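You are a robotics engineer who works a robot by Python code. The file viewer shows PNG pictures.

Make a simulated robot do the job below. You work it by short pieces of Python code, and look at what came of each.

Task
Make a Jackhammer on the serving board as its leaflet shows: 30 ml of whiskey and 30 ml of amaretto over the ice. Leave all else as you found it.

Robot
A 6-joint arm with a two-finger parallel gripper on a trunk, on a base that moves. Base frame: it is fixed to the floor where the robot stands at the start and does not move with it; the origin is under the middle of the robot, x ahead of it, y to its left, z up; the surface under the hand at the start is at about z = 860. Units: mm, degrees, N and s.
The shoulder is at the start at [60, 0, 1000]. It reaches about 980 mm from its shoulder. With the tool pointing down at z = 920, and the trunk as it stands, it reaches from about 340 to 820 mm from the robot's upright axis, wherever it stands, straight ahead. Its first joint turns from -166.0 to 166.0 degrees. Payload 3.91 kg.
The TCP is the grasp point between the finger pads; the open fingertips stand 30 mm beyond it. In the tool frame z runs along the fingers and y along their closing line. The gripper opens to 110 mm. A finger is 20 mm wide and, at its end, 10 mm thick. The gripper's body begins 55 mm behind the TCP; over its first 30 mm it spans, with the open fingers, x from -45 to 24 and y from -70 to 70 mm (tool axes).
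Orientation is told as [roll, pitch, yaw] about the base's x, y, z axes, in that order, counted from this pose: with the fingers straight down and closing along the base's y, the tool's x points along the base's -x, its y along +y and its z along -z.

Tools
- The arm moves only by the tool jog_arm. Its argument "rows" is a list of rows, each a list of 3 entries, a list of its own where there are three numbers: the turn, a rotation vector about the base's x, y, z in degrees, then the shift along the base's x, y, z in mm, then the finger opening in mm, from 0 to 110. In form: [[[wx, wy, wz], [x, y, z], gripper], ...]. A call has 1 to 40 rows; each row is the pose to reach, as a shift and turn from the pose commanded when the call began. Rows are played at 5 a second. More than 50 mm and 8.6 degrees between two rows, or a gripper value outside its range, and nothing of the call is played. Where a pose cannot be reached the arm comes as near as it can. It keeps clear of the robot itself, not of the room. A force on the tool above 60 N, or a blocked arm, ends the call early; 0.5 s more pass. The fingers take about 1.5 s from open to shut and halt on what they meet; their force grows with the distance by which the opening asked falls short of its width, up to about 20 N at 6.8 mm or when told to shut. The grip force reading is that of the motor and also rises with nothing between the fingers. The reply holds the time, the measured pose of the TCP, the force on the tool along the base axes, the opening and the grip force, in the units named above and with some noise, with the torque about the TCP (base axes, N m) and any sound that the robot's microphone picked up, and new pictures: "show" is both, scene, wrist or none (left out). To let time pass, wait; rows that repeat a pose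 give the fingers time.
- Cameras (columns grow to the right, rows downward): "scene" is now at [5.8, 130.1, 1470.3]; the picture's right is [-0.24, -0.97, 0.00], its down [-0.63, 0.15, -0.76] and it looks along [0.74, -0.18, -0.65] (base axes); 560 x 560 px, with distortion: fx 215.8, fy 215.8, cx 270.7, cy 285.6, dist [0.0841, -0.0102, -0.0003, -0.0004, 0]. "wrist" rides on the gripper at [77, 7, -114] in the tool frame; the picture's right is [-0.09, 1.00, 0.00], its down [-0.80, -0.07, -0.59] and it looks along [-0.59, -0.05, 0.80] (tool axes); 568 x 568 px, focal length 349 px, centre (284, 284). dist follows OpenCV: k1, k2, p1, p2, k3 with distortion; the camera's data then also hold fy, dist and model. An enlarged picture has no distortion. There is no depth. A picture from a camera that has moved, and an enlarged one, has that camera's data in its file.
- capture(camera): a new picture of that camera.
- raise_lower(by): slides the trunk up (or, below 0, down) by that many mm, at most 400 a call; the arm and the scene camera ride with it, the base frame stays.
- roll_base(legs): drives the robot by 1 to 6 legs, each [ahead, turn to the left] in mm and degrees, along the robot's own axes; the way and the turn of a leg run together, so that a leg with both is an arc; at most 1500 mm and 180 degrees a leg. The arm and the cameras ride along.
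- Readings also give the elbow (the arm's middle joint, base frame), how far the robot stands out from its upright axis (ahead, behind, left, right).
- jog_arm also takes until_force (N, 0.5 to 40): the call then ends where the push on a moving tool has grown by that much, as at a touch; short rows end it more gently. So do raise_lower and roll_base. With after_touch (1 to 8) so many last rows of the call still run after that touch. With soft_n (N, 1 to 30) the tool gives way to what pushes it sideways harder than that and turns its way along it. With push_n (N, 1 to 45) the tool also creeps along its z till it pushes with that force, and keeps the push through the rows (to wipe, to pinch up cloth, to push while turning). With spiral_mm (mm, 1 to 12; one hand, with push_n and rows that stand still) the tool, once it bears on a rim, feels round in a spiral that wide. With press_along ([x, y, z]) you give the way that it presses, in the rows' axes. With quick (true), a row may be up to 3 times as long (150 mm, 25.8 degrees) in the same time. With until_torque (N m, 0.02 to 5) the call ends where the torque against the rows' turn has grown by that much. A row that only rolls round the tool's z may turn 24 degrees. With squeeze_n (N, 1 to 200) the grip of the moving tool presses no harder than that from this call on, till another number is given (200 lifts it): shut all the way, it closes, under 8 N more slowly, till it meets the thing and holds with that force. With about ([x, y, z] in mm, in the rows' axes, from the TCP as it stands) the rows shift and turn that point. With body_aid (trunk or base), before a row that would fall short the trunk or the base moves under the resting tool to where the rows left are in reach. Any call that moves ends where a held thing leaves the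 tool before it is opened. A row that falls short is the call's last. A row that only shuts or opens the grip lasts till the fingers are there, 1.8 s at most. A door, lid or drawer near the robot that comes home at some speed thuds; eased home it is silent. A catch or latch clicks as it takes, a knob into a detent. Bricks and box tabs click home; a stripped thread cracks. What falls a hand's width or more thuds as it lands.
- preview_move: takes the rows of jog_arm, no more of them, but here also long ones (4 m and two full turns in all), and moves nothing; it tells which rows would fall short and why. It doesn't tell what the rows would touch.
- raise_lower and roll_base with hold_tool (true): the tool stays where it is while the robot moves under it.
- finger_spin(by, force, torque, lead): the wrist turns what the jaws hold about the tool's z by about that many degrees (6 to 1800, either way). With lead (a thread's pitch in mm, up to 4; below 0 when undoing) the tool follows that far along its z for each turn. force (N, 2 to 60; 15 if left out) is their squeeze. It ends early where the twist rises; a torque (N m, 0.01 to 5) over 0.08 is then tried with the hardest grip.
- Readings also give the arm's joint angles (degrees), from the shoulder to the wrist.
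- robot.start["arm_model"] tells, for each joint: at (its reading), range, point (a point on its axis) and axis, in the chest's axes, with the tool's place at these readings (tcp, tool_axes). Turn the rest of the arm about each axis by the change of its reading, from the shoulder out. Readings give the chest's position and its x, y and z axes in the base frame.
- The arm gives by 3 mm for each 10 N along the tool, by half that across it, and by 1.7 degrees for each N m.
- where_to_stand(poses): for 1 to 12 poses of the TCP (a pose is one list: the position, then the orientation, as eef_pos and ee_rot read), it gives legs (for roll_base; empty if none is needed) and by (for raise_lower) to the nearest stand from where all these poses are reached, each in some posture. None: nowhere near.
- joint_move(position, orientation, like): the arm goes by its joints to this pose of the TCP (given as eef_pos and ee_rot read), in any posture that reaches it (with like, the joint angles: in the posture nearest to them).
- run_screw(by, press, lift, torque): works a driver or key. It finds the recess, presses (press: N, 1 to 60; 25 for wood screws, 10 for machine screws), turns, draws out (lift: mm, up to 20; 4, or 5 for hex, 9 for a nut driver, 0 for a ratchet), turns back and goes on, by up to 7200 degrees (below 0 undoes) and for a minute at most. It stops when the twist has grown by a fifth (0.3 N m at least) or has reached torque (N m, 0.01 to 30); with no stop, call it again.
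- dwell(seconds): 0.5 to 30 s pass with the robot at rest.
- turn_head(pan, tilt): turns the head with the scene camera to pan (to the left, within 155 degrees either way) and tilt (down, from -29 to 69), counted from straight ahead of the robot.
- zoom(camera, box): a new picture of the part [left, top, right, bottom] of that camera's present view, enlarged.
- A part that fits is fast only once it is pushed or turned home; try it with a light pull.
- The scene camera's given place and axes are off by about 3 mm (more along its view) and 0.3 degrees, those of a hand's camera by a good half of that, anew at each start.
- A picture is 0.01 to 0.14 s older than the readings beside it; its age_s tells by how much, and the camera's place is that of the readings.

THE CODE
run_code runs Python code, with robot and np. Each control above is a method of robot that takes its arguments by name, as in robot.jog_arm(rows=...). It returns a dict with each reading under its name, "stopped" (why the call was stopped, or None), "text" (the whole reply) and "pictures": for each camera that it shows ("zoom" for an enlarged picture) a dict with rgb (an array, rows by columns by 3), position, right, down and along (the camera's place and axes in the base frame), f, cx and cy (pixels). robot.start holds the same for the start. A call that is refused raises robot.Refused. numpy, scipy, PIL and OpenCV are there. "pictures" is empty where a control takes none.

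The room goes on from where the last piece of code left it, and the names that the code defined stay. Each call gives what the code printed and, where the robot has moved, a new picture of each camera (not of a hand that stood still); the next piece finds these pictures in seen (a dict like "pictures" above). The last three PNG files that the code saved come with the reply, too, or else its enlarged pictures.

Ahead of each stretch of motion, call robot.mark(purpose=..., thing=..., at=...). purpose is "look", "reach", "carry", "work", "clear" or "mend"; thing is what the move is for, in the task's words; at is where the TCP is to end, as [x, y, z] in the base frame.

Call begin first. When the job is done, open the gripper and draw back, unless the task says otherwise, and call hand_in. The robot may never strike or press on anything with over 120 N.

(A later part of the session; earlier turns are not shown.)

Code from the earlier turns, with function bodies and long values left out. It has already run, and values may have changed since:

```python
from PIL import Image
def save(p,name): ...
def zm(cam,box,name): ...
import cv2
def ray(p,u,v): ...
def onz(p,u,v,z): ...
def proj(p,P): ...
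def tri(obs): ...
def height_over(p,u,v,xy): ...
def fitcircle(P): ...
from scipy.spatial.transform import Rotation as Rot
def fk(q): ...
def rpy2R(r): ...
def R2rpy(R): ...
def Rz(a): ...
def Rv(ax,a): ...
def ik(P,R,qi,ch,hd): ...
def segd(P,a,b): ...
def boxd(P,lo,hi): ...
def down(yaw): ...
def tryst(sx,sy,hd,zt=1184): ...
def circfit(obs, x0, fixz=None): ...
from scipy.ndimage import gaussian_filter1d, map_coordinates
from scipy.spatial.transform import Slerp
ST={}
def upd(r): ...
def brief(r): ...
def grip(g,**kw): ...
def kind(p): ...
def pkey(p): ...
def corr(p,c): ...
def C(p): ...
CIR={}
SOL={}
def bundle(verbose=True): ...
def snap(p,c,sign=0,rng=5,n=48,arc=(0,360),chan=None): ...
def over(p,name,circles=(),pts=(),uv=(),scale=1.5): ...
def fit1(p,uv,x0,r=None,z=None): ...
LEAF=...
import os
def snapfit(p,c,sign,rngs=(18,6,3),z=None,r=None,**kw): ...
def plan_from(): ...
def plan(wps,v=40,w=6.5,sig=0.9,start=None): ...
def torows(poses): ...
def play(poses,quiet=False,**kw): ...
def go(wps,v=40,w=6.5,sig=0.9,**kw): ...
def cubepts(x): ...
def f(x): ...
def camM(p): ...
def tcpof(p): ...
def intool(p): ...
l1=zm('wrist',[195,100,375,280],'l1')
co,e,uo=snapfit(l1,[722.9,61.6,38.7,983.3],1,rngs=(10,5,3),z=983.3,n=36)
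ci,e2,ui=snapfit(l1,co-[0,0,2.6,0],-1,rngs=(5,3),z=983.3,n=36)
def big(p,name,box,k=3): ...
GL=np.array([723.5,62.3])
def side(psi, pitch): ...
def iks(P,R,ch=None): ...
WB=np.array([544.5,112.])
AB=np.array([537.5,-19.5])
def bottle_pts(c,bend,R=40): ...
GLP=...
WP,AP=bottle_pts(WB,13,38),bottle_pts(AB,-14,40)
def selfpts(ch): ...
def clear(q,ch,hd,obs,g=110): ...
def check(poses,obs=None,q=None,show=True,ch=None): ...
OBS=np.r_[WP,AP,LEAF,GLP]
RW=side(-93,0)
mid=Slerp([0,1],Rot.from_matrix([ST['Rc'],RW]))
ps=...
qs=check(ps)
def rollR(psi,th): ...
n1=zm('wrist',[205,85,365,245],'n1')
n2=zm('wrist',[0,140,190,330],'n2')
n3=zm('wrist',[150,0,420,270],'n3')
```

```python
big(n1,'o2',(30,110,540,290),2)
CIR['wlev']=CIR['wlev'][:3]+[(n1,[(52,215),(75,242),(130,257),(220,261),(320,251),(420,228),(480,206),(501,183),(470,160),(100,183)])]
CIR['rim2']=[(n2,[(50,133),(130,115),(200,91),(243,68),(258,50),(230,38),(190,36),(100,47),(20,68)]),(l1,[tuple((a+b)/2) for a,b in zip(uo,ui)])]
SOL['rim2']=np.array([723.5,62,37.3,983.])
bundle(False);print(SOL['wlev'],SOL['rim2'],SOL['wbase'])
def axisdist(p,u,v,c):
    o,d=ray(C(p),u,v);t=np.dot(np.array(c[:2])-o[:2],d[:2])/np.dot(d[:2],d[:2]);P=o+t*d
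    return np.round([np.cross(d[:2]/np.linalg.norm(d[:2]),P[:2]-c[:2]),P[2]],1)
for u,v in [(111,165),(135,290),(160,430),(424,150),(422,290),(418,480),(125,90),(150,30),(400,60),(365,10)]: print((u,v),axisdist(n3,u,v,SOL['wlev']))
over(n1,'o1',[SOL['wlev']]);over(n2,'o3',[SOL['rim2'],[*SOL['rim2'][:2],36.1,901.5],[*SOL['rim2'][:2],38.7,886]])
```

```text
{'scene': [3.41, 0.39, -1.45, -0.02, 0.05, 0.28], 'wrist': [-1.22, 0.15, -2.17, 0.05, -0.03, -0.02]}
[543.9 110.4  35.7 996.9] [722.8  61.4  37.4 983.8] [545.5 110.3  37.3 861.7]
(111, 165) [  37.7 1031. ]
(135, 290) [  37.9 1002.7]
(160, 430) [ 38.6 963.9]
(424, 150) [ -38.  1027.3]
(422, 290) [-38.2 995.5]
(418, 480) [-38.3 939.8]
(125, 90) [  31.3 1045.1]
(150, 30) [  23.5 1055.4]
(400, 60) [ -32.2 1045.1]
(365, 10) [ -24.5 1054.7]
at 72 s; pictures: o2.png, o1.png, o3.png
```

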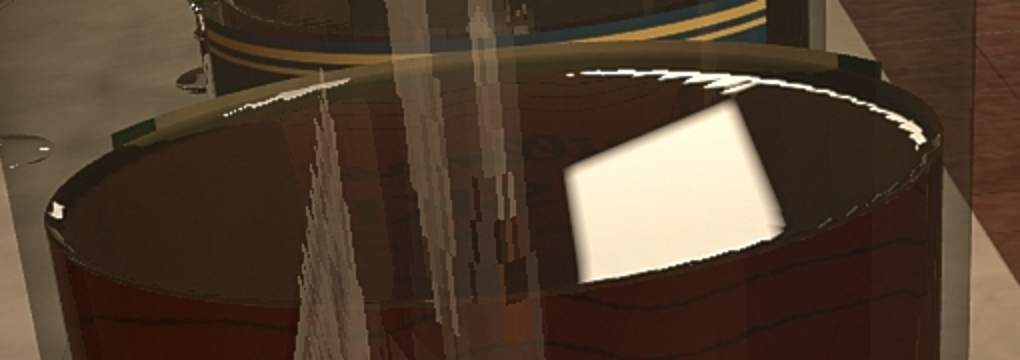

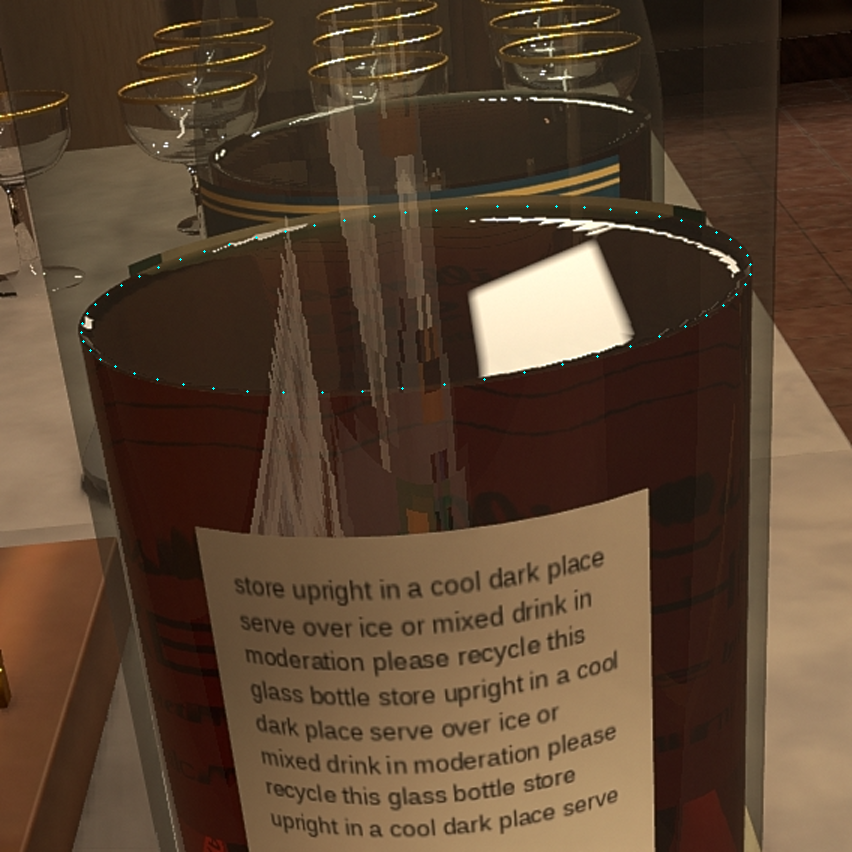

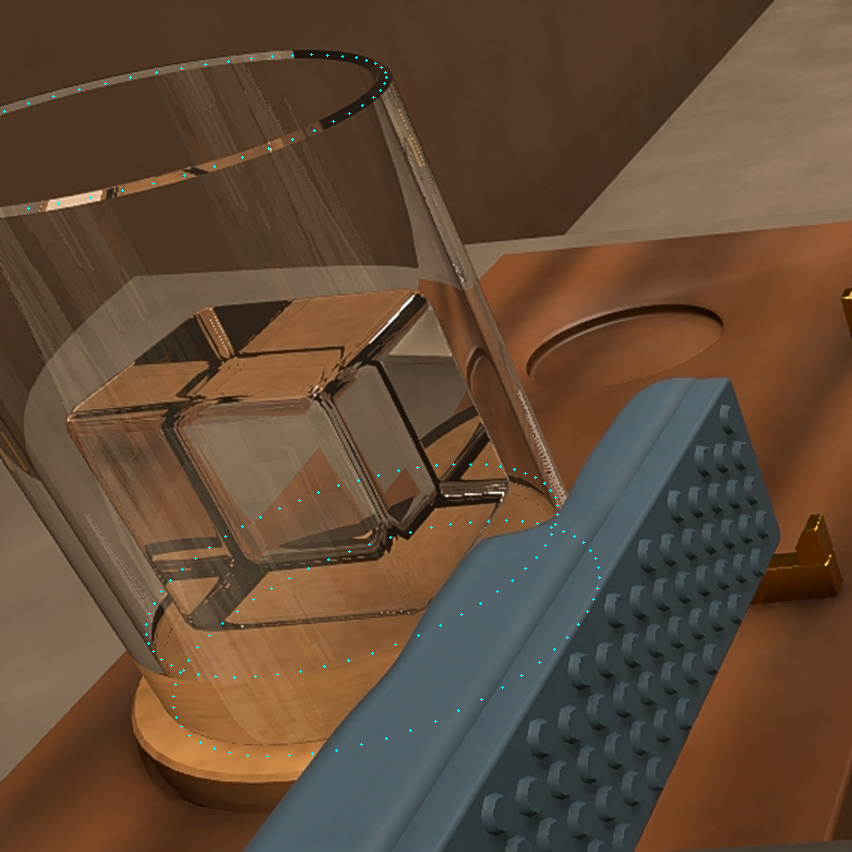

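```python
WB=np.array([544.3,110.4]);GL=np.array([723.,61.6]);ZRIM=983.6
r=go([((544.2,111,969),RW,110,22)])
r=grip(0,squeeze_n=200)
```

```text
t 74.0 stop None P [543.4, 111.2, 968.3] rot [-69.1, 89.8, 17.6] F [-0.4, 0.2, 0.7] M [0.02, -0.01, 0.02] gap 109.9 ff 0.1 q [91.1, 61.7, 0.0, 120.7, -87.5, 89.9, 2.5] chz 1183.5
   err [-0.8  0.2 -0.7] [ 0.1 -0.2 -0.3]
t 75.4 stop None P [543.0, 111.0, 967.7] rot [-73.2, 90.0, 13.4] F [-3.0, 1.0, 0.5] M [0.0, -0.03, 0.03] gap 75.8 ff 19.9 q [91.2, 61.8, 0.0, 120.6, -87.5, 89.9, 2.5] chz 1183.5
    mean force: [-1.53, 0.34, 0.46]
at 75 s; pictures: scene, wrist
```

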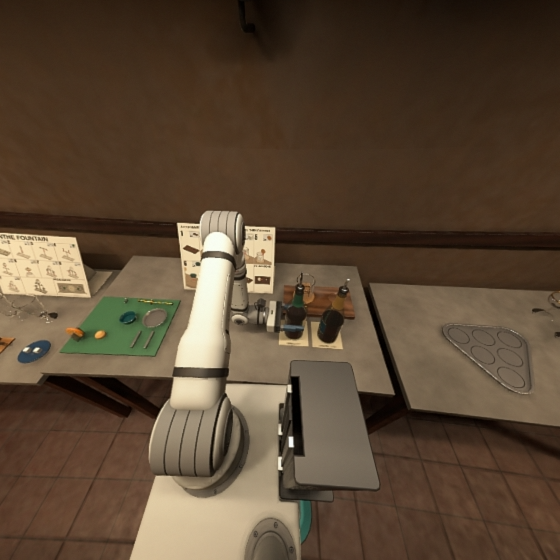

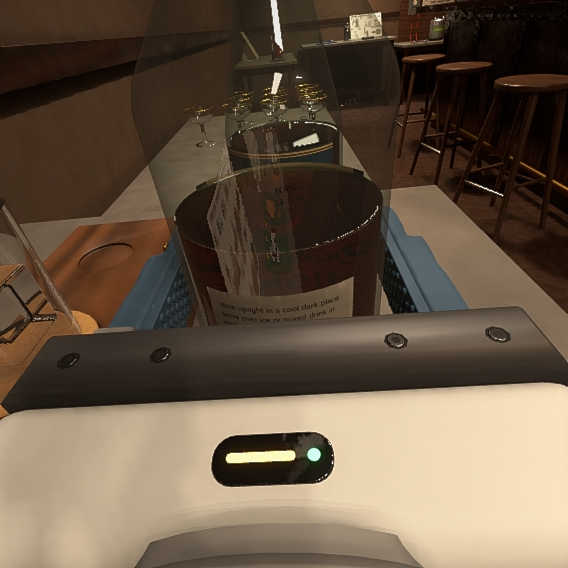

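```python
p1=zm('wrist',[150,90,420,360],'p1');Pw,Rw=tcpof(p1);print(Pw,ST['Pc'],np.round(Rw,3).tolist())
p2=zm('scene',[255,255,348,348],'p2')
```

```text
[543.6 112.  967.5] [544.2 111.  969. ] [[-0.001, -0.998, -0.059], [-0.0, 0.059, -0.998], [1.0, -0.001, -0.0]]
at 75 s; pictures: p1.png, p2.png
```

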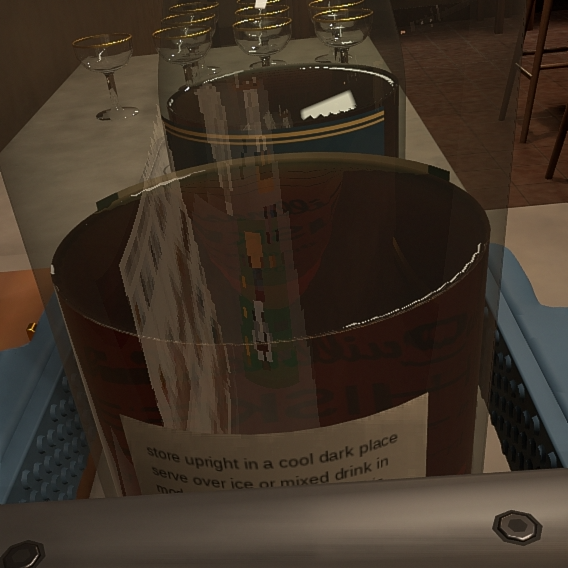

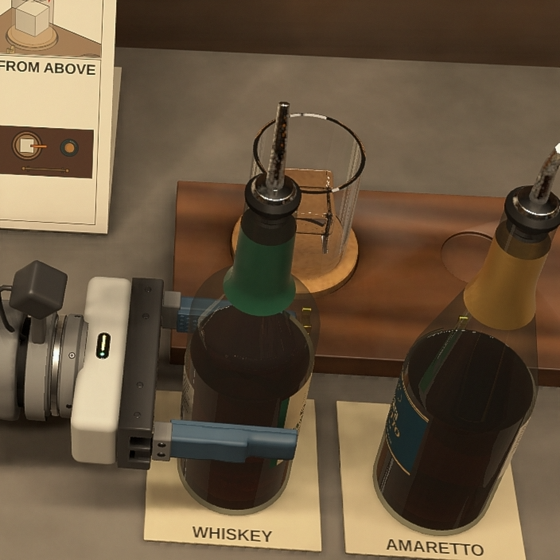

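```python
TIP=np.array([224.,-12,1]);HD=-35.
def pourpose(th,back=16.,hz=18.,zc=1006.):
    R=rollR(HD-90,th);u=np.array([np.cos(np.radians(HD)),np.sin(np.radians(HD))])
    t=R@TIP;t88=rollR(HD-90,88)@TIP
    xy=GL-back*u-(t[:2] if th>=88 else t88[:2])
    z=max(zc,ZRIM+hz-t[2]) if th>=80 else zc
    return np.r_[xy,z],R
robot.mark(purpose='carry',thing='whiskey bottle',at=[float(x) for x in pourpose(72)[0]])
P72,R72=pourpose(72)
wps=[((544.2,113,1000),RW,0,14),((538,150,1010),side(-105,0)@Rv([0,0,1],-14),0,20),(P72+[0,0,3],rollR(HD-90,45),0,20),(P72,R72,0)]
ps=plan(wps,w=5.5,sig=1.1);check(ps,obs=np.r_[AP,LEAF,GLP])
print([np.round(P+R@TIP) for P,R,g in ps[::3]],min((P+R@np.array([-108,-38,0]))[2] for P,R,g in ps[3:]))
r=play(ps)
```

```text
22 rows; ik err 0.0 max dq 5.7 {'fore': (111, 20), 'wrist': (119, 20), 'body': (106, 0), 'cam': (124, 21), 'fing': (61, 0), 'table': (55, 0), 'self': (99, 3)} end q [ 84.8  59.    0.  107.7 -50.3  98.6 -82.2]
[array([ 556.,  109., 1194.]), array([ 559.,  113., 1215.]), array([ 590.,  126., 1225.]), array([ 626.,  125., 1210.]), array([ 653.,  112., 1181.]), array([ 677.,   94., 1137.]), array([ 699.,   78., 1083.]), array([ 704.,   75., 1064.])] 882.279854569651
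t 80.1 stop None P [526.7, 200.0, 1005.8] rot [90.3, 18.1, 145.1] F [-0.2, 0.4, -8.8] M [-0.07, -0.04, 0.02] gap 75.4 ff 19.5 q [84.8, 59.2, 0.0, 107.6, -50.1, 98.9, -82.0] chz 1183.5
   err [-0.  -0.2 -0.2] [-0.3  0.1  0. ]
at 80 s; pictures: scene, wrist
```

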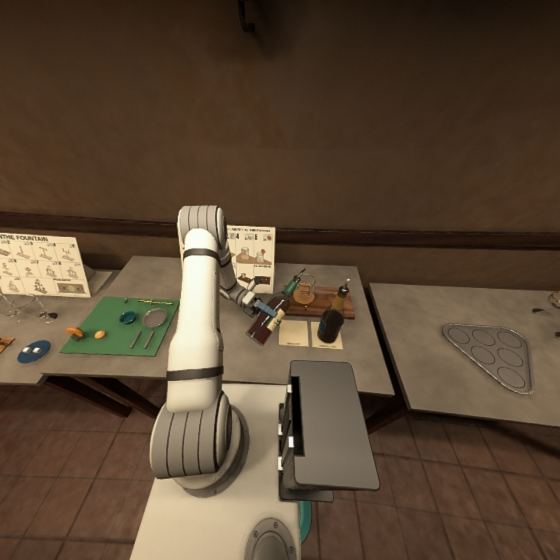

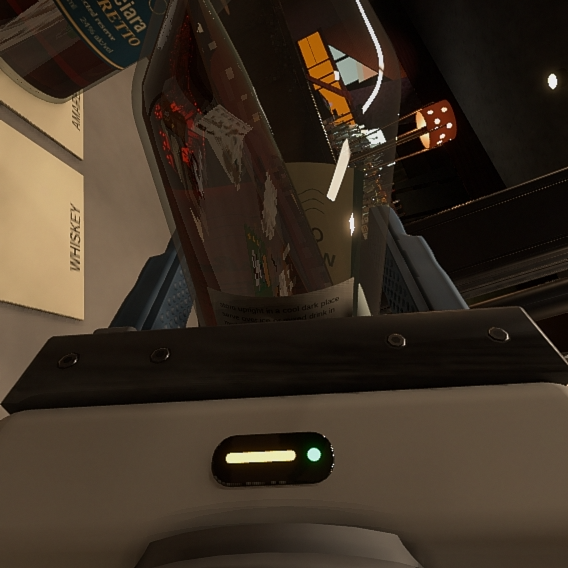

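```python
q1=zm('scene',[250,250,343,343],'q1');q2=zm('scene',[282,262,332,312],'q2');q3=zm('wrist',[130,0,440,310],'q3')
Pt,Rt=tcpof(q3);print(Pt,Pt+Rt@TIP)
over(q2,'q2',[[*GL,37.4,ZRIM],[*GL,36.1,901]],pts=[Pt+Rt@TIP,Pt+Rt@[180,0,1]]+[pourpose(t)[0]+pourpose(t)[1]@TIP for t in (80,88)])
r=upd(robot.dwell(seconds=4));print(r['text'])
```

```text
[ 528.4  199.5 1004.1] [ 705.4   74.4 1062.1]
t: 84.1
eef_pos: [526.7, 200.0, 1005.7]
ee_rot: [90.3, 18.1, 145.1]
contact_force: [-0.3, -0.2, -10.1]
mean force: [0.09, 0.01, -10.0]
moment: [-0.04, -0.1, 0.02]
finger_gap: 75.4
finger_force: 20.0
joint angles: [84.8, 59.2, 0.0, 107.6, -50.1, 98.9, -81.9]
elbow: [525.3, 355.4, 1357.3]
trunk travel left (down, up): [-609.0, 1.0]
robot x, y, heading: [163.9, 259.3, 90.4]
stands out: [260.0, 260.0, 263.0, 542.0]
chest position: [163.4, 261.8, 1183.5]
chest axes: [[-0.006, 1.0, 0.0001], [-1.0, -0.006, 0.0005], [0.0005, -0.0001, 1.0]]
head pan, tilt: [-87.9, 47.9]
at 84 s; pictures: scene, wrist, q1.png, q3.png, q2.png
```

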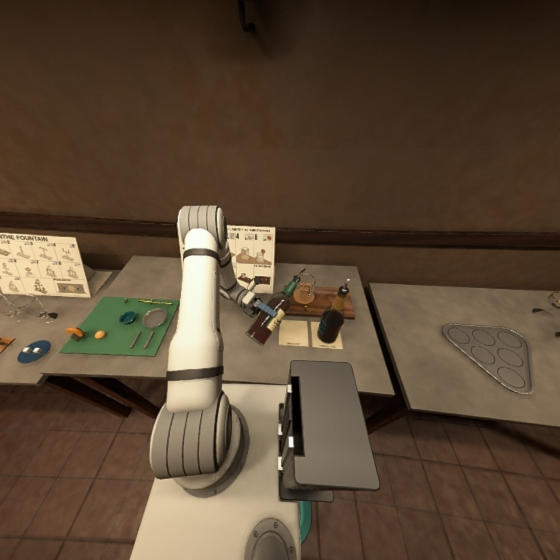

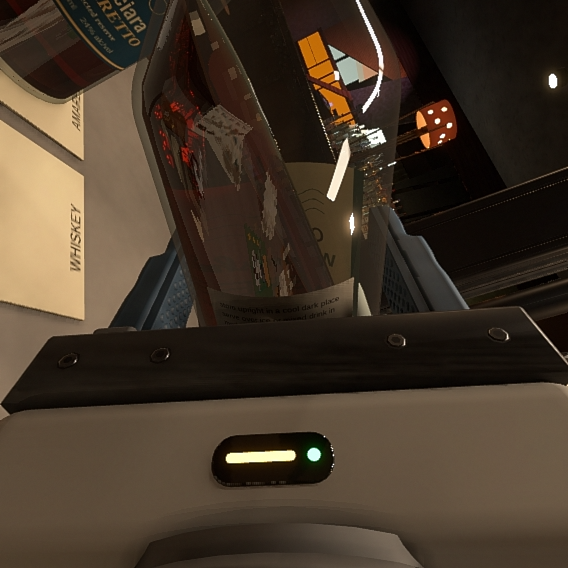

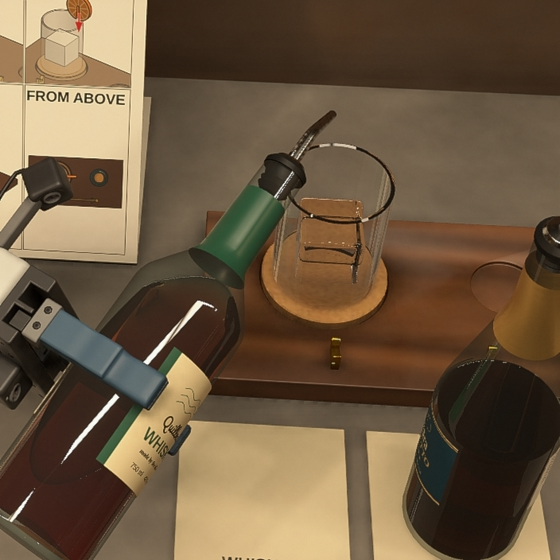

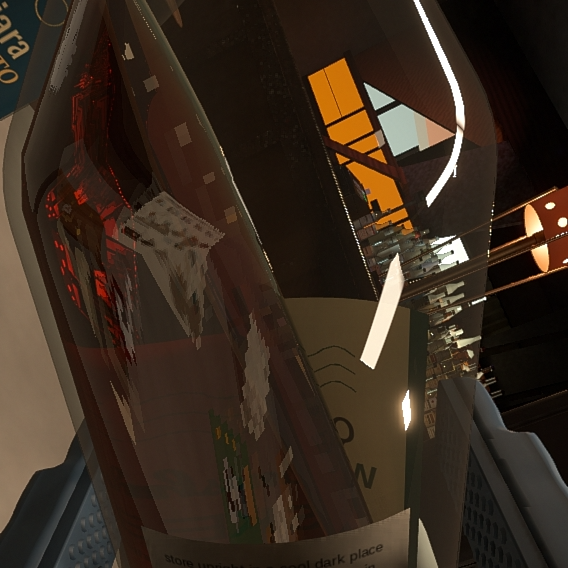

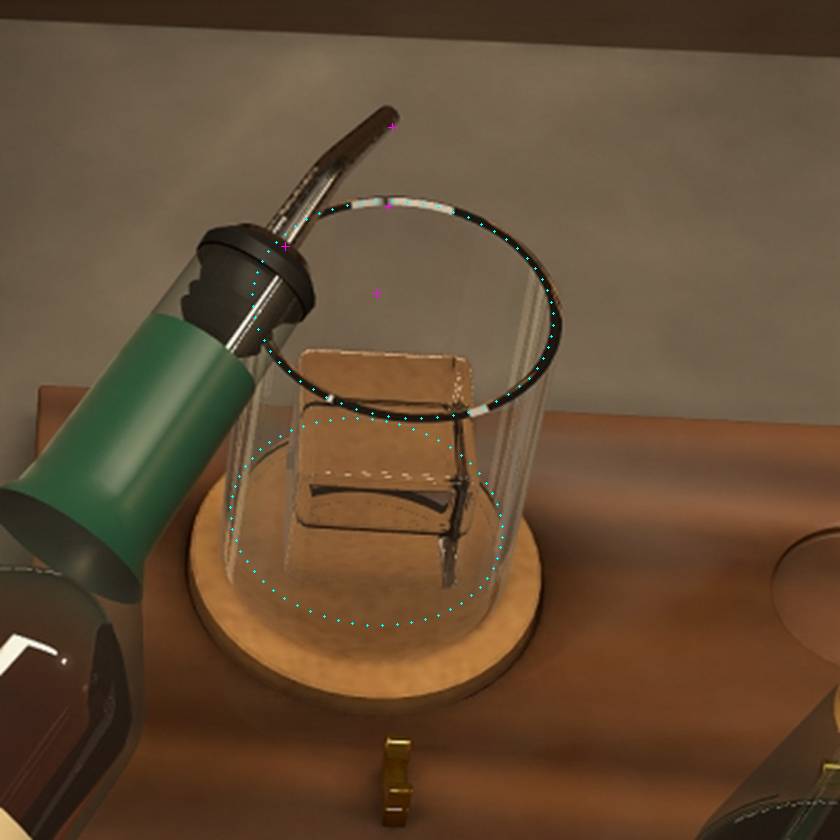

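```python
q3=zm('wrist',[130,0,440,310],'q3');q2=zm('scene',[282,262,332,312],'q2');os.remove('q3.png');os.remove('q2.png')
robot.mark(purpose='work',thing='whiskey',at=[float(x) for x in pourpose(89)[0]])
def tilt(ths,**kw): return play([(*pourpose(t),0) for t in ths],quiet=True,**kw)
t0=ST['r']['t']
ra=tilt([76,81,85.5,88,89])
za=robot.zoom(camera='scene',box=[282,262,332,312])
rb=tilt([84,78,74,72])
print(t0,ra['t'],za['text'],rb['t'],ra['ee_rot'],ra['eef_pos']);print(ra['text'])
save(za['pictures']['zoom'],'pa.png')
pb=zm('scene',[282,262,332,312],'pb')
```

```text
84.1 85.4 11.22 times; it has an f, cx and cy of its own 86.6 [89.9, 1.0, 144.8] [526.8, 201.7, 1009.5]
t: 85.4
eef_pos: [526.8, 201.7, 1009.5]
ee_rot: [89.9, 1.0, 144.8]
contact_force: [0.3, -0.3, -9.7]
moment: [0.02, 0.01, -0.04]
finger_gap: 75.4
finger_force: 19.7
joint angles: [84.7, 58.5, 0.0, 108.0, -50.0, 98.7, -99.2]
elbow: [520.8, 357.3, 1361.5]
joints allow a turn about the tool's z of: [270.0, -70.0]
trunk travel left (down, up): [-609.0, 1.0]
robot x, y, heading: [163.9, 259.3, 90.4]
stands out: [260.0, 260.0, 263.0, 541.0]
chest position: [163.2, 261.6, 1183.5]
chest axes: [[-0.006, 1.0, 0.0002], [-1.0, -0.006, 0.0003], [0.0003, -0.0002, 1.0]]
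head pan, tilt: [-87.9, 47.9]
at 87 s; pictures: scene, wrist, pa.png, pb.png
```

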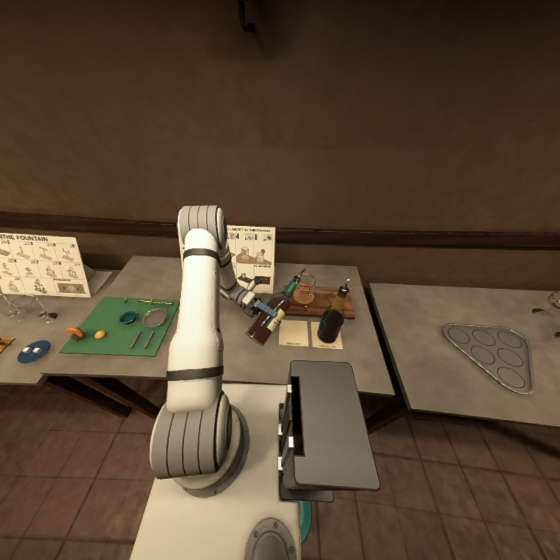

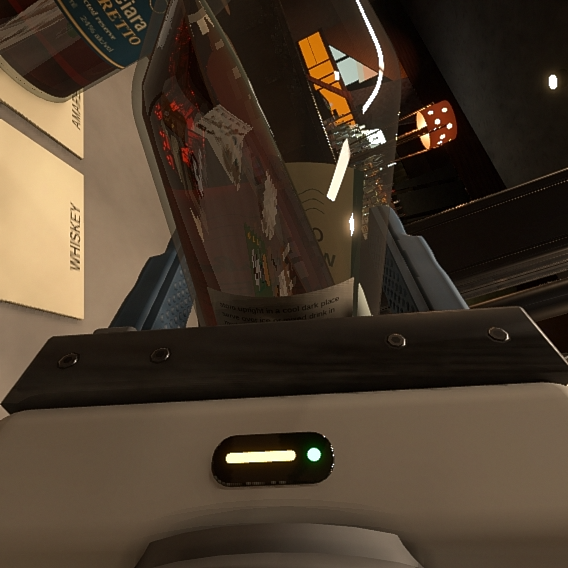

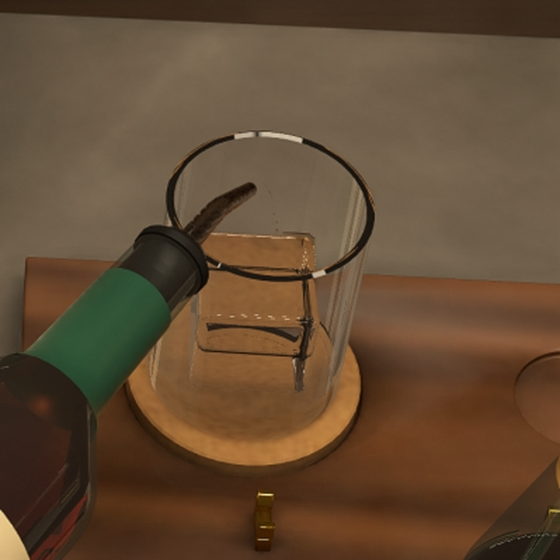

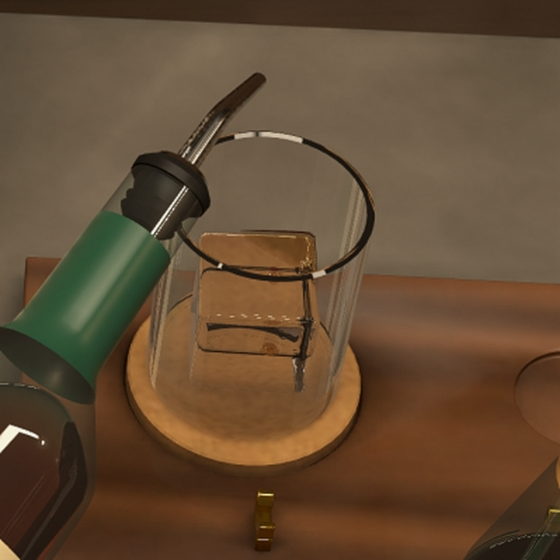

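```python
pa=za['pictures']['zoom'];pb=zm('scene',[282,262,332,312],'pb');os.remove('pb.png')
big(pa,'o1',(200,150,340,290),6)
d=np.clip(128+3*(pb['rgb'].astype(float)-q2['rgb'].astype(float)),0,255);Image.fromarray(d.astype('uint8')).save('o2.png')
q4=zm('wrist',[130,0,440,310],'q4')
```

```text
at 87 s; pictures: o1.png, o2.png, q4.png
```

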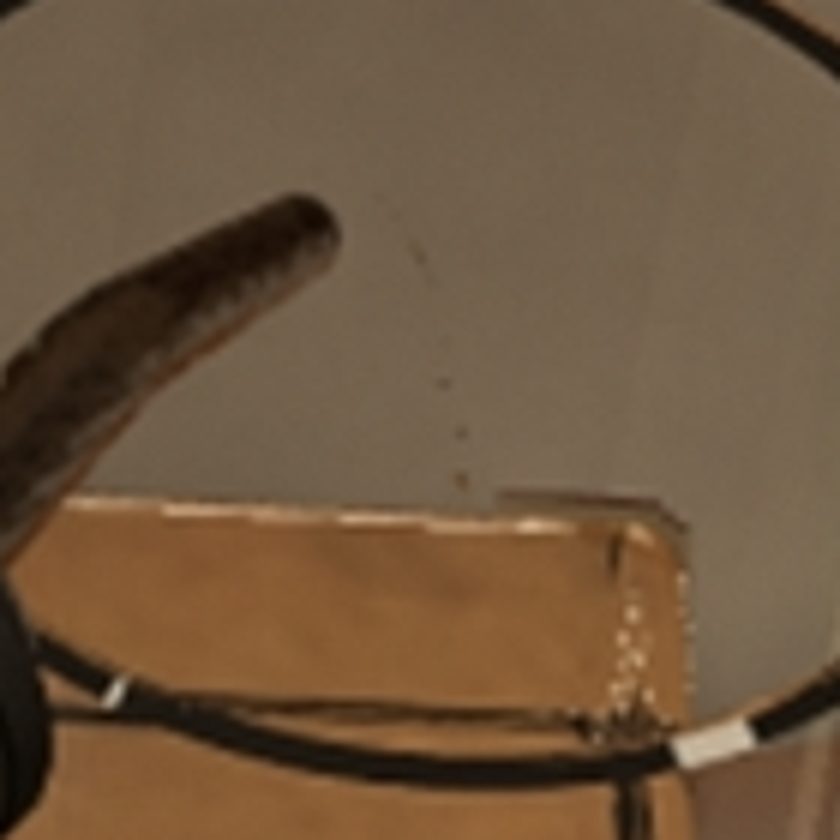

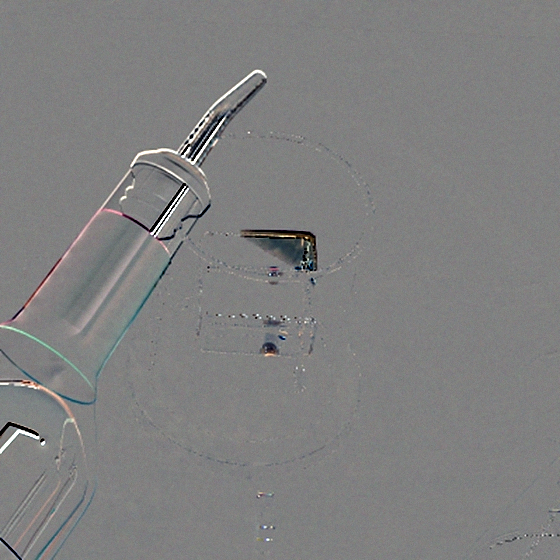

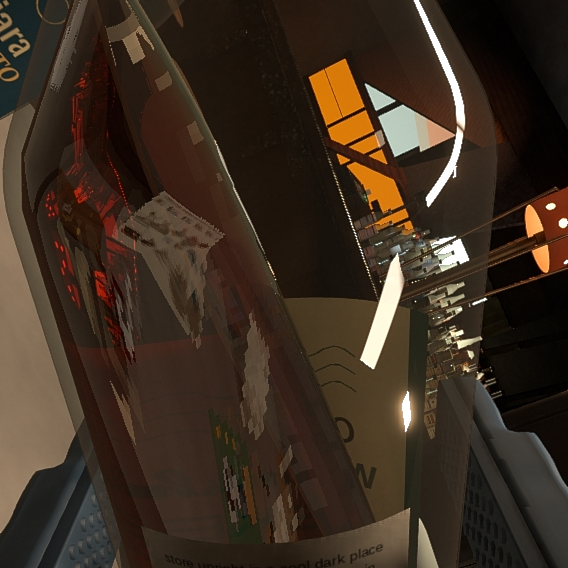

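```python
BOX=[282,262,332,312]
def frame(): return robot.zoom(camera='scene',box=BOX)['pictures']['zoom']
robot.mark(purpose='work',thing='whiskey',at=[float(x) for x in pourpose(98)[0]])
t0=ST['r']['t']
ra=tilt([77,83,89,94,97,98])
fa=frame();rd=robot.dwell(seconds=0.5);fb=frame()
rb=tilt([92,85,81,80])
print(t0,ra['t'],rd['t'],rb['t'],ra['ee_rot'],ra['eef_pos'])
save(fa,'fa.png');save(fb,'fb.png');fc=frame();save(fc,'fc.png')
```

```text
86.6 88.2 89.6 91.6 [90.3, -7.8, 145.0] [529.7, 198.3, 1042.2]
at 92 s; pictures: scene, wrist, fa.png, fb.png, fc.png
```

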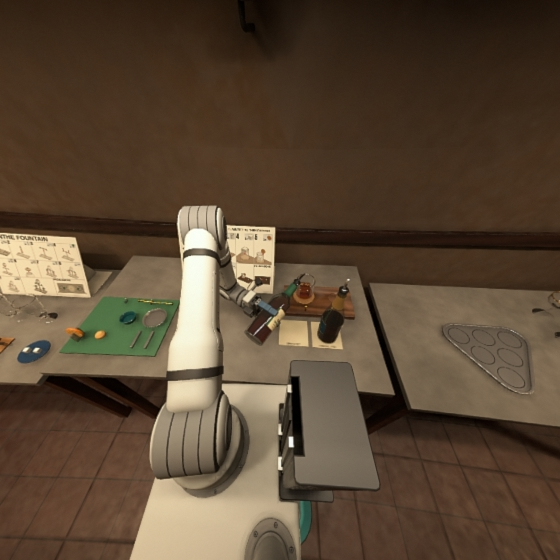

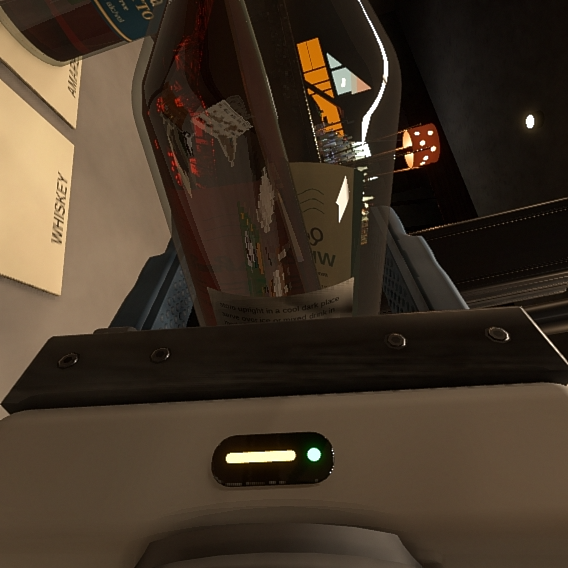

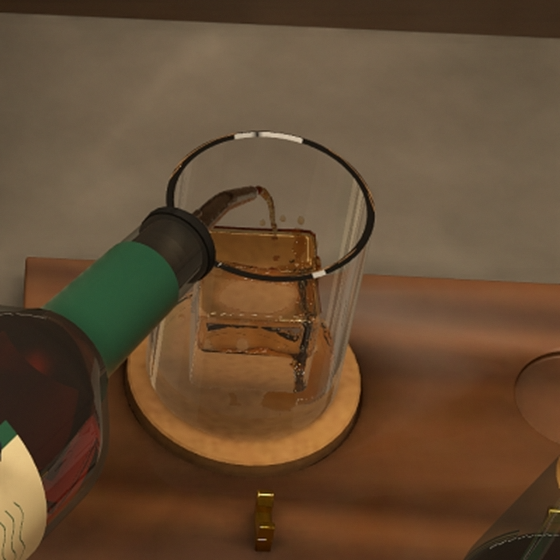

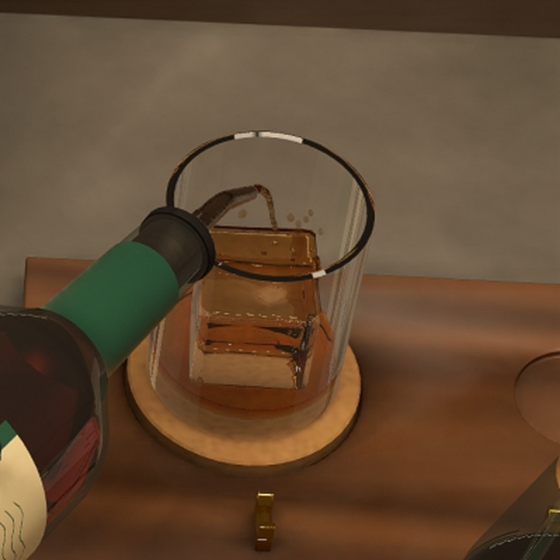

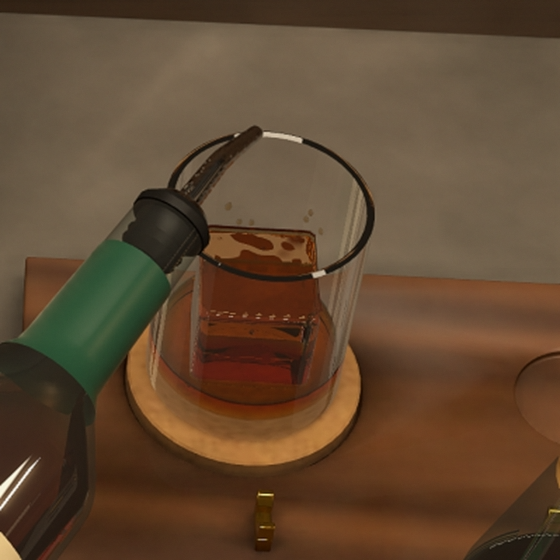

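```python
fd=frame();q5=zm('wrist',[130,0,440,310],'q5');print(ST['r']['t'])
def levelprofile(p,c,r=36.1,zs=np.arange(893,940,.25),arc=(150,215)):
    q=C(p);im=p['rgb'].astype(float);a=np.radians(np.linspace(*arc,40));out=[]
    for z in zs:
        u=proj(q,np.c_[c[0]+r*np.cos(a),c[1]+r*np.sin(a),np.full(len(a),z)])
        out.append([map_coordinates(im[...,k],[u[:,1],u[:,0]],order=1).mean() for k in range(3)])
    return zs,np.array(out)
# centre of the glass as this view has it
uo_=snap(fd,[*GL,37.4,ZRIM],rng=7,n=40,sign=1);ui_=snap(fd,[*GL,37.4,ZRIM],rng=7,n=40,sign=-1)
cS,e=fit1(fd,[(a+b)/2 for a,b in zip(uo_,ui_)],[*GL,37.4,ZRIM],z=ZRIM);print(cS,e)
zs,pr=levelprofile(fd,cS);zs,pr0=levelprofile(q2,cS)
for z,a,b in list(zip(zs,pr,pr0))[12:90:2]: print(z,a,b)
big(fd,'o1',(130,250,380,450),4)
en=lambda p,k=2.2:np.clip(255*(p['rgb']/255.*k)**.8,0,255).astype('uint8')
Image.fromarray(np.hstack([en(q3),en(q5)])).resize((1704,852),Image.BICUBIC).save('o2.png');os.remove('q5.png')
```

```text
91.6
[723.1  61.1  37.5 983.6] 0.24
896.0 [115.8  75.7  39.2] [116.1  75.8  39.3]
896.5 [115.8  75.5  39.1] [115.8  75.6  39.2]
897.0 [116.1  75.7  39.3] [115.9  75.6  39.3]
897.5 [116.4  75.8  39.3] [116.1  75.9  39.6]
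898.0 [115.6  74.3  37.6] [116.3  76.1  39.7]
898.5 [112.9  70.6  33.5] [116.2  76.1  39.7]
899.0 [108.6  64.9  27.2] [116.1  76.   39.8]
899.5 [105.2  59.5  20.9] [116.1  76.3  40.5]
900.0 [104.6  56.9  17.4] [116.   76.6  41.5]
900.5 [105.5  55.8  15.8] [115.9  77.1  42.4]
901.0 [106.3  54.6  14.7] [115.8  77.3  43.1]
901.5 [106.2  52.8  13.4] [115.9  77.5  43.5]
902.0 [105.4  50.7  12.1] [115.9  77.6  43.7]
902.5 [104.4  48.6  11.3] [116.   77.7  43.7]
903.0 [103.3  46.6  10.8] [116.2  78.   43.9]
903.5 [102.2  44.6  10.4] [116.4  78.3  44. ]
904.0 [101.2  42.7  10.2] [116.2  78.2  43.8]
904.5 [100.4  41.1  10. ] [116.2  78.2  43.8]
905.0 [99.8 39.6 10.1] [116.2  78.2  43.9]
905.5 [99.3 38.3 10.4] [116.2  78.1  43.8]
906.0 [98.4 37.2 10.9] [116.2  78.1  43.8]
906.5 [96.5 36.  11.4] [116.3  78.2  43.9]
907.0 [93.3 35.2 12.6] [116.4  78.2  44. ]
907.5 [85.9 33.2 12.8] [116.4  78.2  44. ]
908.0 [74.5 29.3 11.2] [116.4  78.4  44.1]
908.5 [64.4 26.5  9.8] [116.3  78.2  44. ]
909.0 [60.4 27.6 11. ] [116.1  78.   43.9]
909.5 [63.6 32.1 14. ] [116.   77.8  43.8]
910.0 [68.  35.1 14.9] [116.1  78.   44.1]
910.5 [71.6 36.2 14. ] [115.6  77.9  44.4]
911.0 [74.4 36.6 13. ] [114.4  77.3  44.2]
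911.5 [76.4 36.8 12.2] [113.1  76.7  44. ]
912.0 [77.9 37.  12. ] [111.8  76.   43.8]
912.5 [79.  37.  11.9] [110.6  75.4  43.7]
913.0 [79.6 37.  11.7] [109.8  74.9  43.7]
913.5 [80.1 37.1 11.9] [109.4  74.6  43.6]
914.0 [80.4 37.3 11.9] [109.4  74.6  43.6]
914.5 [80.5 37.2 11.9] [109.4  74.6  43.6]
915.0 [80.6 37.3 12.2] [109.7  74.7  43.7]
at 92 s; pictures: o1.png, o2.png
```

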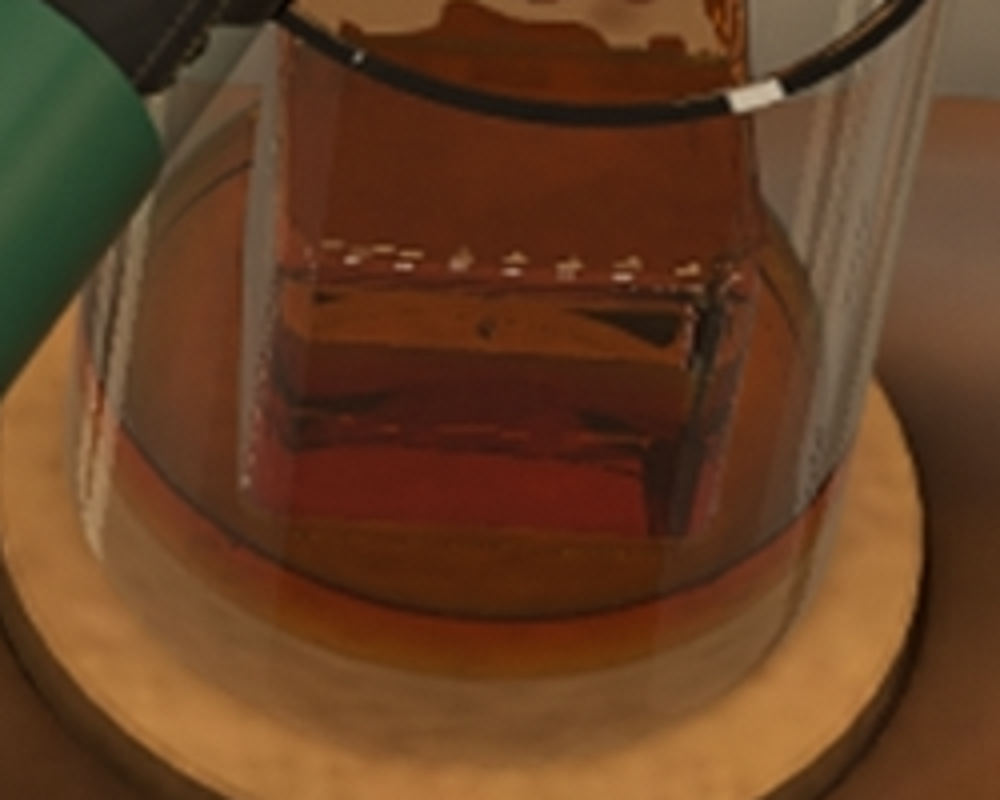

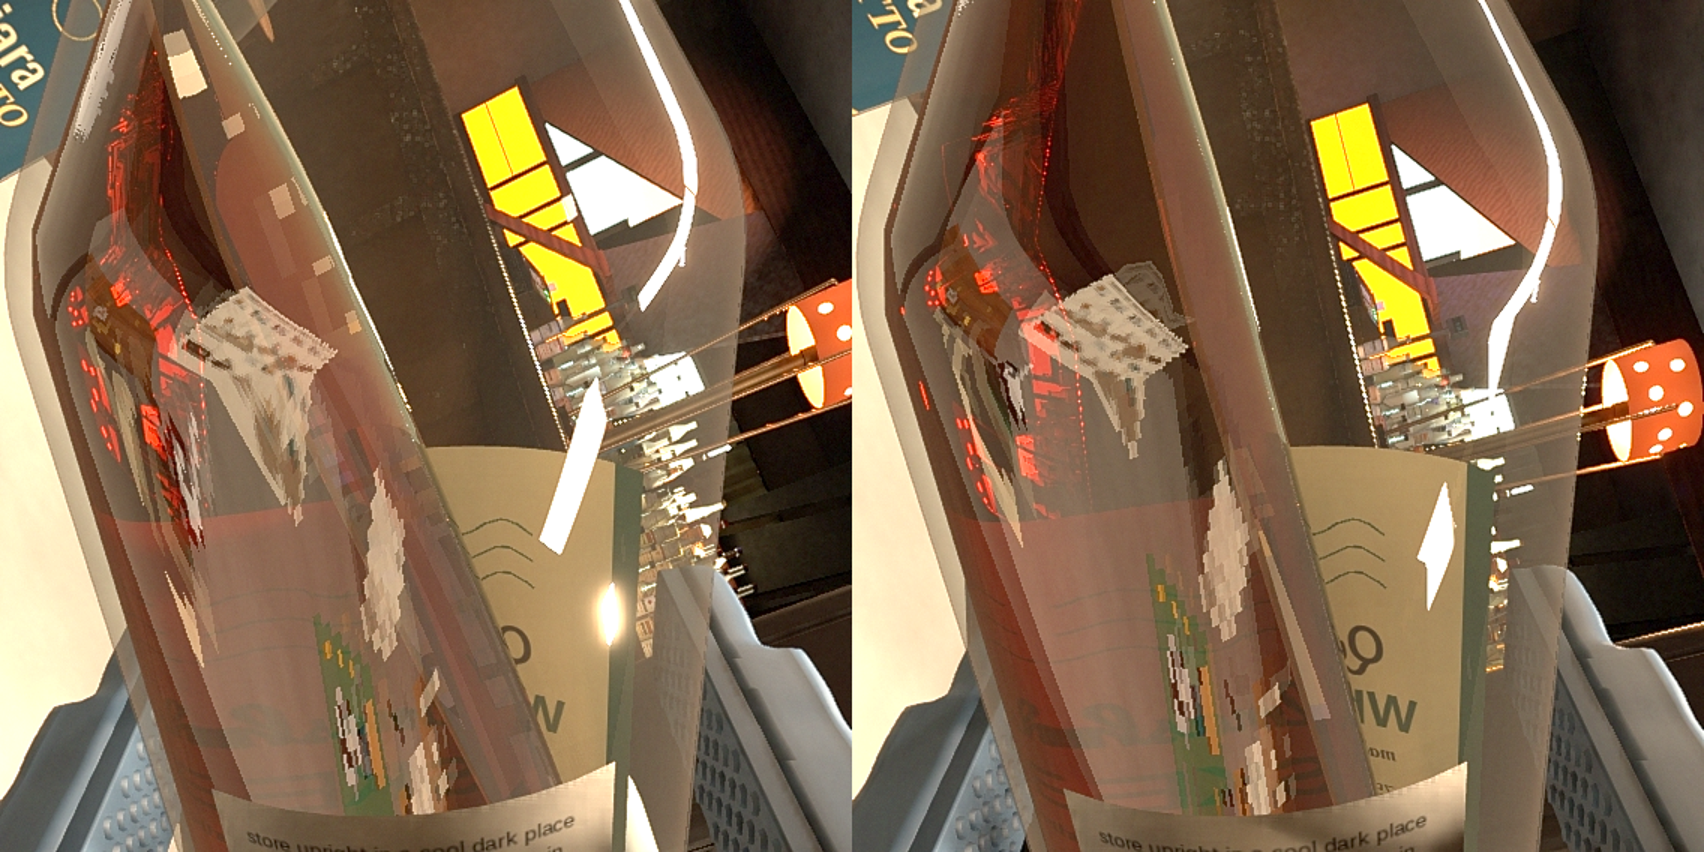

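```python
def botvol(prof,th,h,x0):
    # prof: (x along the bottle in the tool frame, inner r); th tilt; h plane height over the point of the axis at x=0
    x=np.arange(x0,prof[0][-1],.25)+.125;r=np.interp(x,*prof);s,c=np.sin(np.radians(th)),np.cos(np.radians(th))
    d=np.clip((h-x*c)/max(s,1e-6)/r,-1,1);return (r*r*(np.arcsin(d)+d*np.sqrt(1-d*d)+np.pi/2)).sum()*.25/1000
PW=(np.array([860,1028,1036,1045,1055,1065,1075,1135])-967.5,[35.5,35.5,34,29.3,21.3,15,12.5,12])
def planeh(p,pts,rin,zax,far=True):
    q=intool(p);_,R=tcpof(p);up=R.T@[0,0,1.];out=[]
    for u,v in pts:
        o,d=ray(q,u,v);o=o-[0,0,zax];A=d[1]**2+d[2]**2;B=o[1]*d[1]+o[2]*d[2];Cc=o[1]**2+o[2]**2-rin**2
        t=(-B+(1 if far else -1)*np.sqrt(B*B-A*Cc))/A;X=o+t*d;out.append((X[0],X@up))
    return np.degrees(np.arccos(up[0])),np.array(out)
th,o=planeh(p1,[(100,325),(180,341),(270,344),(350,331),(430,300)],35.5,1.5,False);print(th,o.T);h0=o[:,1].mean()
th,o=planeh(p1,[(130,203),(200,176),(300,163),(400,172)],35.5,1.5,True);print(th,o.T)
for x0 in (-104,-100,-96):
    print('floor',x0,'upright',round(botvol(PW,0.001,h0,x0),1))
    for p,pts in ((q3,[(385,360),(428,447),(490,620),(558,785)]),(q5,[(413,360),(438,447),(483,620),(524,800)])):
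        th,o=planeh(p,np.array(pts)/1.5,35.5,1.5);print('  ',round(th,2),o.T,np.array([botvol(PW,th,h,x0) for h in o[:,1]]))
```

```text
0.07229641655532662 [[27.  28.1 27.9 28.  28.4]
 [27.1 28.2 27.9 28.  28.4]]
0.07229641655532662 [[27.7 28.2 28.1 27.7]
 [27.7 28.3 28.1 27.7]]
floor -104 upright 522.6
   71.85 [[ 43.8  30.3   0.1 -32.6]
 [ 11.   11.9  10.3  10.6]] [523.7 532.2 516.9 519.4]
   79.82 [[ 43.4  30.3   0.  -38.7]
 [  9.1   9.5   9.5   8.6]] [507.5 512.1 512.9 500.3]
floor -100 upright 506.8
   71.85 [[ 43.8  30.3   0.1 -32.6]
 [ 11.   11.9  10.3  10.6]] [507.9 516.4 501.  503.5]
   79.82 [[ 43.4  30.3   0.  -38.7]
 [  9.1   9.5   9.5   8.6]] [492.7 497.2 497.9 485.6]
floor -96 upright 490.9
   71.85 [[ 43.8  30.3   0.1 -32.6]
 [ 11.   11.9  10.3  10.6]] [492.  500.5 485.2 487.7]
   79.82 [[ 43.4  30.3   0.  -38.7]
 [  9.1   9.5   9.5   8.6]] [477.9 482.3 483.1 470.9]
at 92 s; pictures: none, as the robot has not moved
```

```python
def trace(p,a,b,n=30,rng=8,chan=(0,1,0),sign=1):
    g=cv2.GaussianBlur(p['rgb'].astype(float)@np.array(chan,float),(0,0),1.0);a,b=np.array(a,float),np.array(b,float);t=(b-a)/np.linalg.norm(b-a);nn=np.array([t[1],-t[0]]);s=np.arange(-rng,rng+.01,.1);out=[]
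    for l in np.linspace(0,1,n):
        c=a+l*(b-a);pr=np.mean([map_coordinates(g,[c[1]+k*t[1]+s*nn[1],c[0]+k*t[0]+s*nn[0]],order=1) for k in range(-3,4)],0)
        out.append(c+s[np.argmax(sign*np.gradient(gaussian_filter1d(pr,4)))]*nn)
    return np.array(out)
ims=[]
for p,a,b in ((q3,(288,305),(368,515)),(q4,(288,305),(368,515)),(q5,(294,305),(347,520))):
    pts=trace(p,a,b);th,o=planeh(p,pts,35.5,1.5);V=np.array([botvol(PW,th,h,-100) for h in o[:,1]]);print(round(th,2),V,np.median(V))
    im=en(p).copy()
    for u in pts: im[int(round(u[1])),int(round(u[0]))]=(0,255,255)
    ims.append(im[280:560,240:420])
Image.fromarray(np.hstack(ims)).resize((1620,840),Image.NEAREST).save('o1.png')
zs,pb_=levelprofile(fb,cS);print([(z,int(a[0]),int(a[1])) for z,a in list(zip(zs,pb_))[16:60:2]])
```

```text
71.85 [509.7 509.6 509.7 509.5 509.6 509.5 511.2 508.1 510.  510.2 509.9 510.4
 509.8 509.8 509.6 509.6 507.8 512.4 511.7 507.4 510.5 511.8 511.7 510.2
 514.1 512.1 512.1 512.1 512.5 512.3] 510.10002486559455
72.02 [509.5 509.7 509.8 510.  510.2 510.6 511.8 509.3 510.8 511.8 511.1 511.3
 511.7 511.7 512.1 511.4 509.9 514.9 514.2 510.6 513.3 514.6 514.6 513.2
 516.6 515.3 515.9 516.3 516.5 516.7] 511.75620330958736
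79.82 [493.5 493.5 493.5 493.2 493.8 493.2 494.8 491.7 493.6 493.3 493.3 494.
 493.4 493.5 492.8 492.6 492.6 503.7 502.8 505.7 494.3 493.6 514.  508.6
 504.4 493.7 492.3 492.  493.7 493.4] 493.46975487964266
[(np.float64(897.0), 101, 66), (np.float64(897.5), 101, 66), (np.float64(898.0), 101, 66), (np.float64(898.5), 100, 64), (np.float64(899.0), 99, 61), (np.float64(899.5), 96, 57), (np.float64(900.0), 93, 53), (np.float64(900.5), 93, 51), (np.float64(901.0), 93, 50), (np.float64(901.5), 92, 48), (np.float64(902.0), 91, 45), (np.float64(902.5), 91, 43), (np.float64(903.0), 89, 41), (np.float64(903.5), 88, 39), (np.float64(904.0), 87, 38), (np.float64(904.5), 85, 36), (np.float64(905.0), 84, 36), (np.float64(905.5), 84, 37), (np.float64(906.0), 86, 39), (np.float64(906.5), 89, 41), (np.float64(907.0), 90, 42), (np.float64(907.5), 90, 42)]
at 92 s; pictures: o1.png
```

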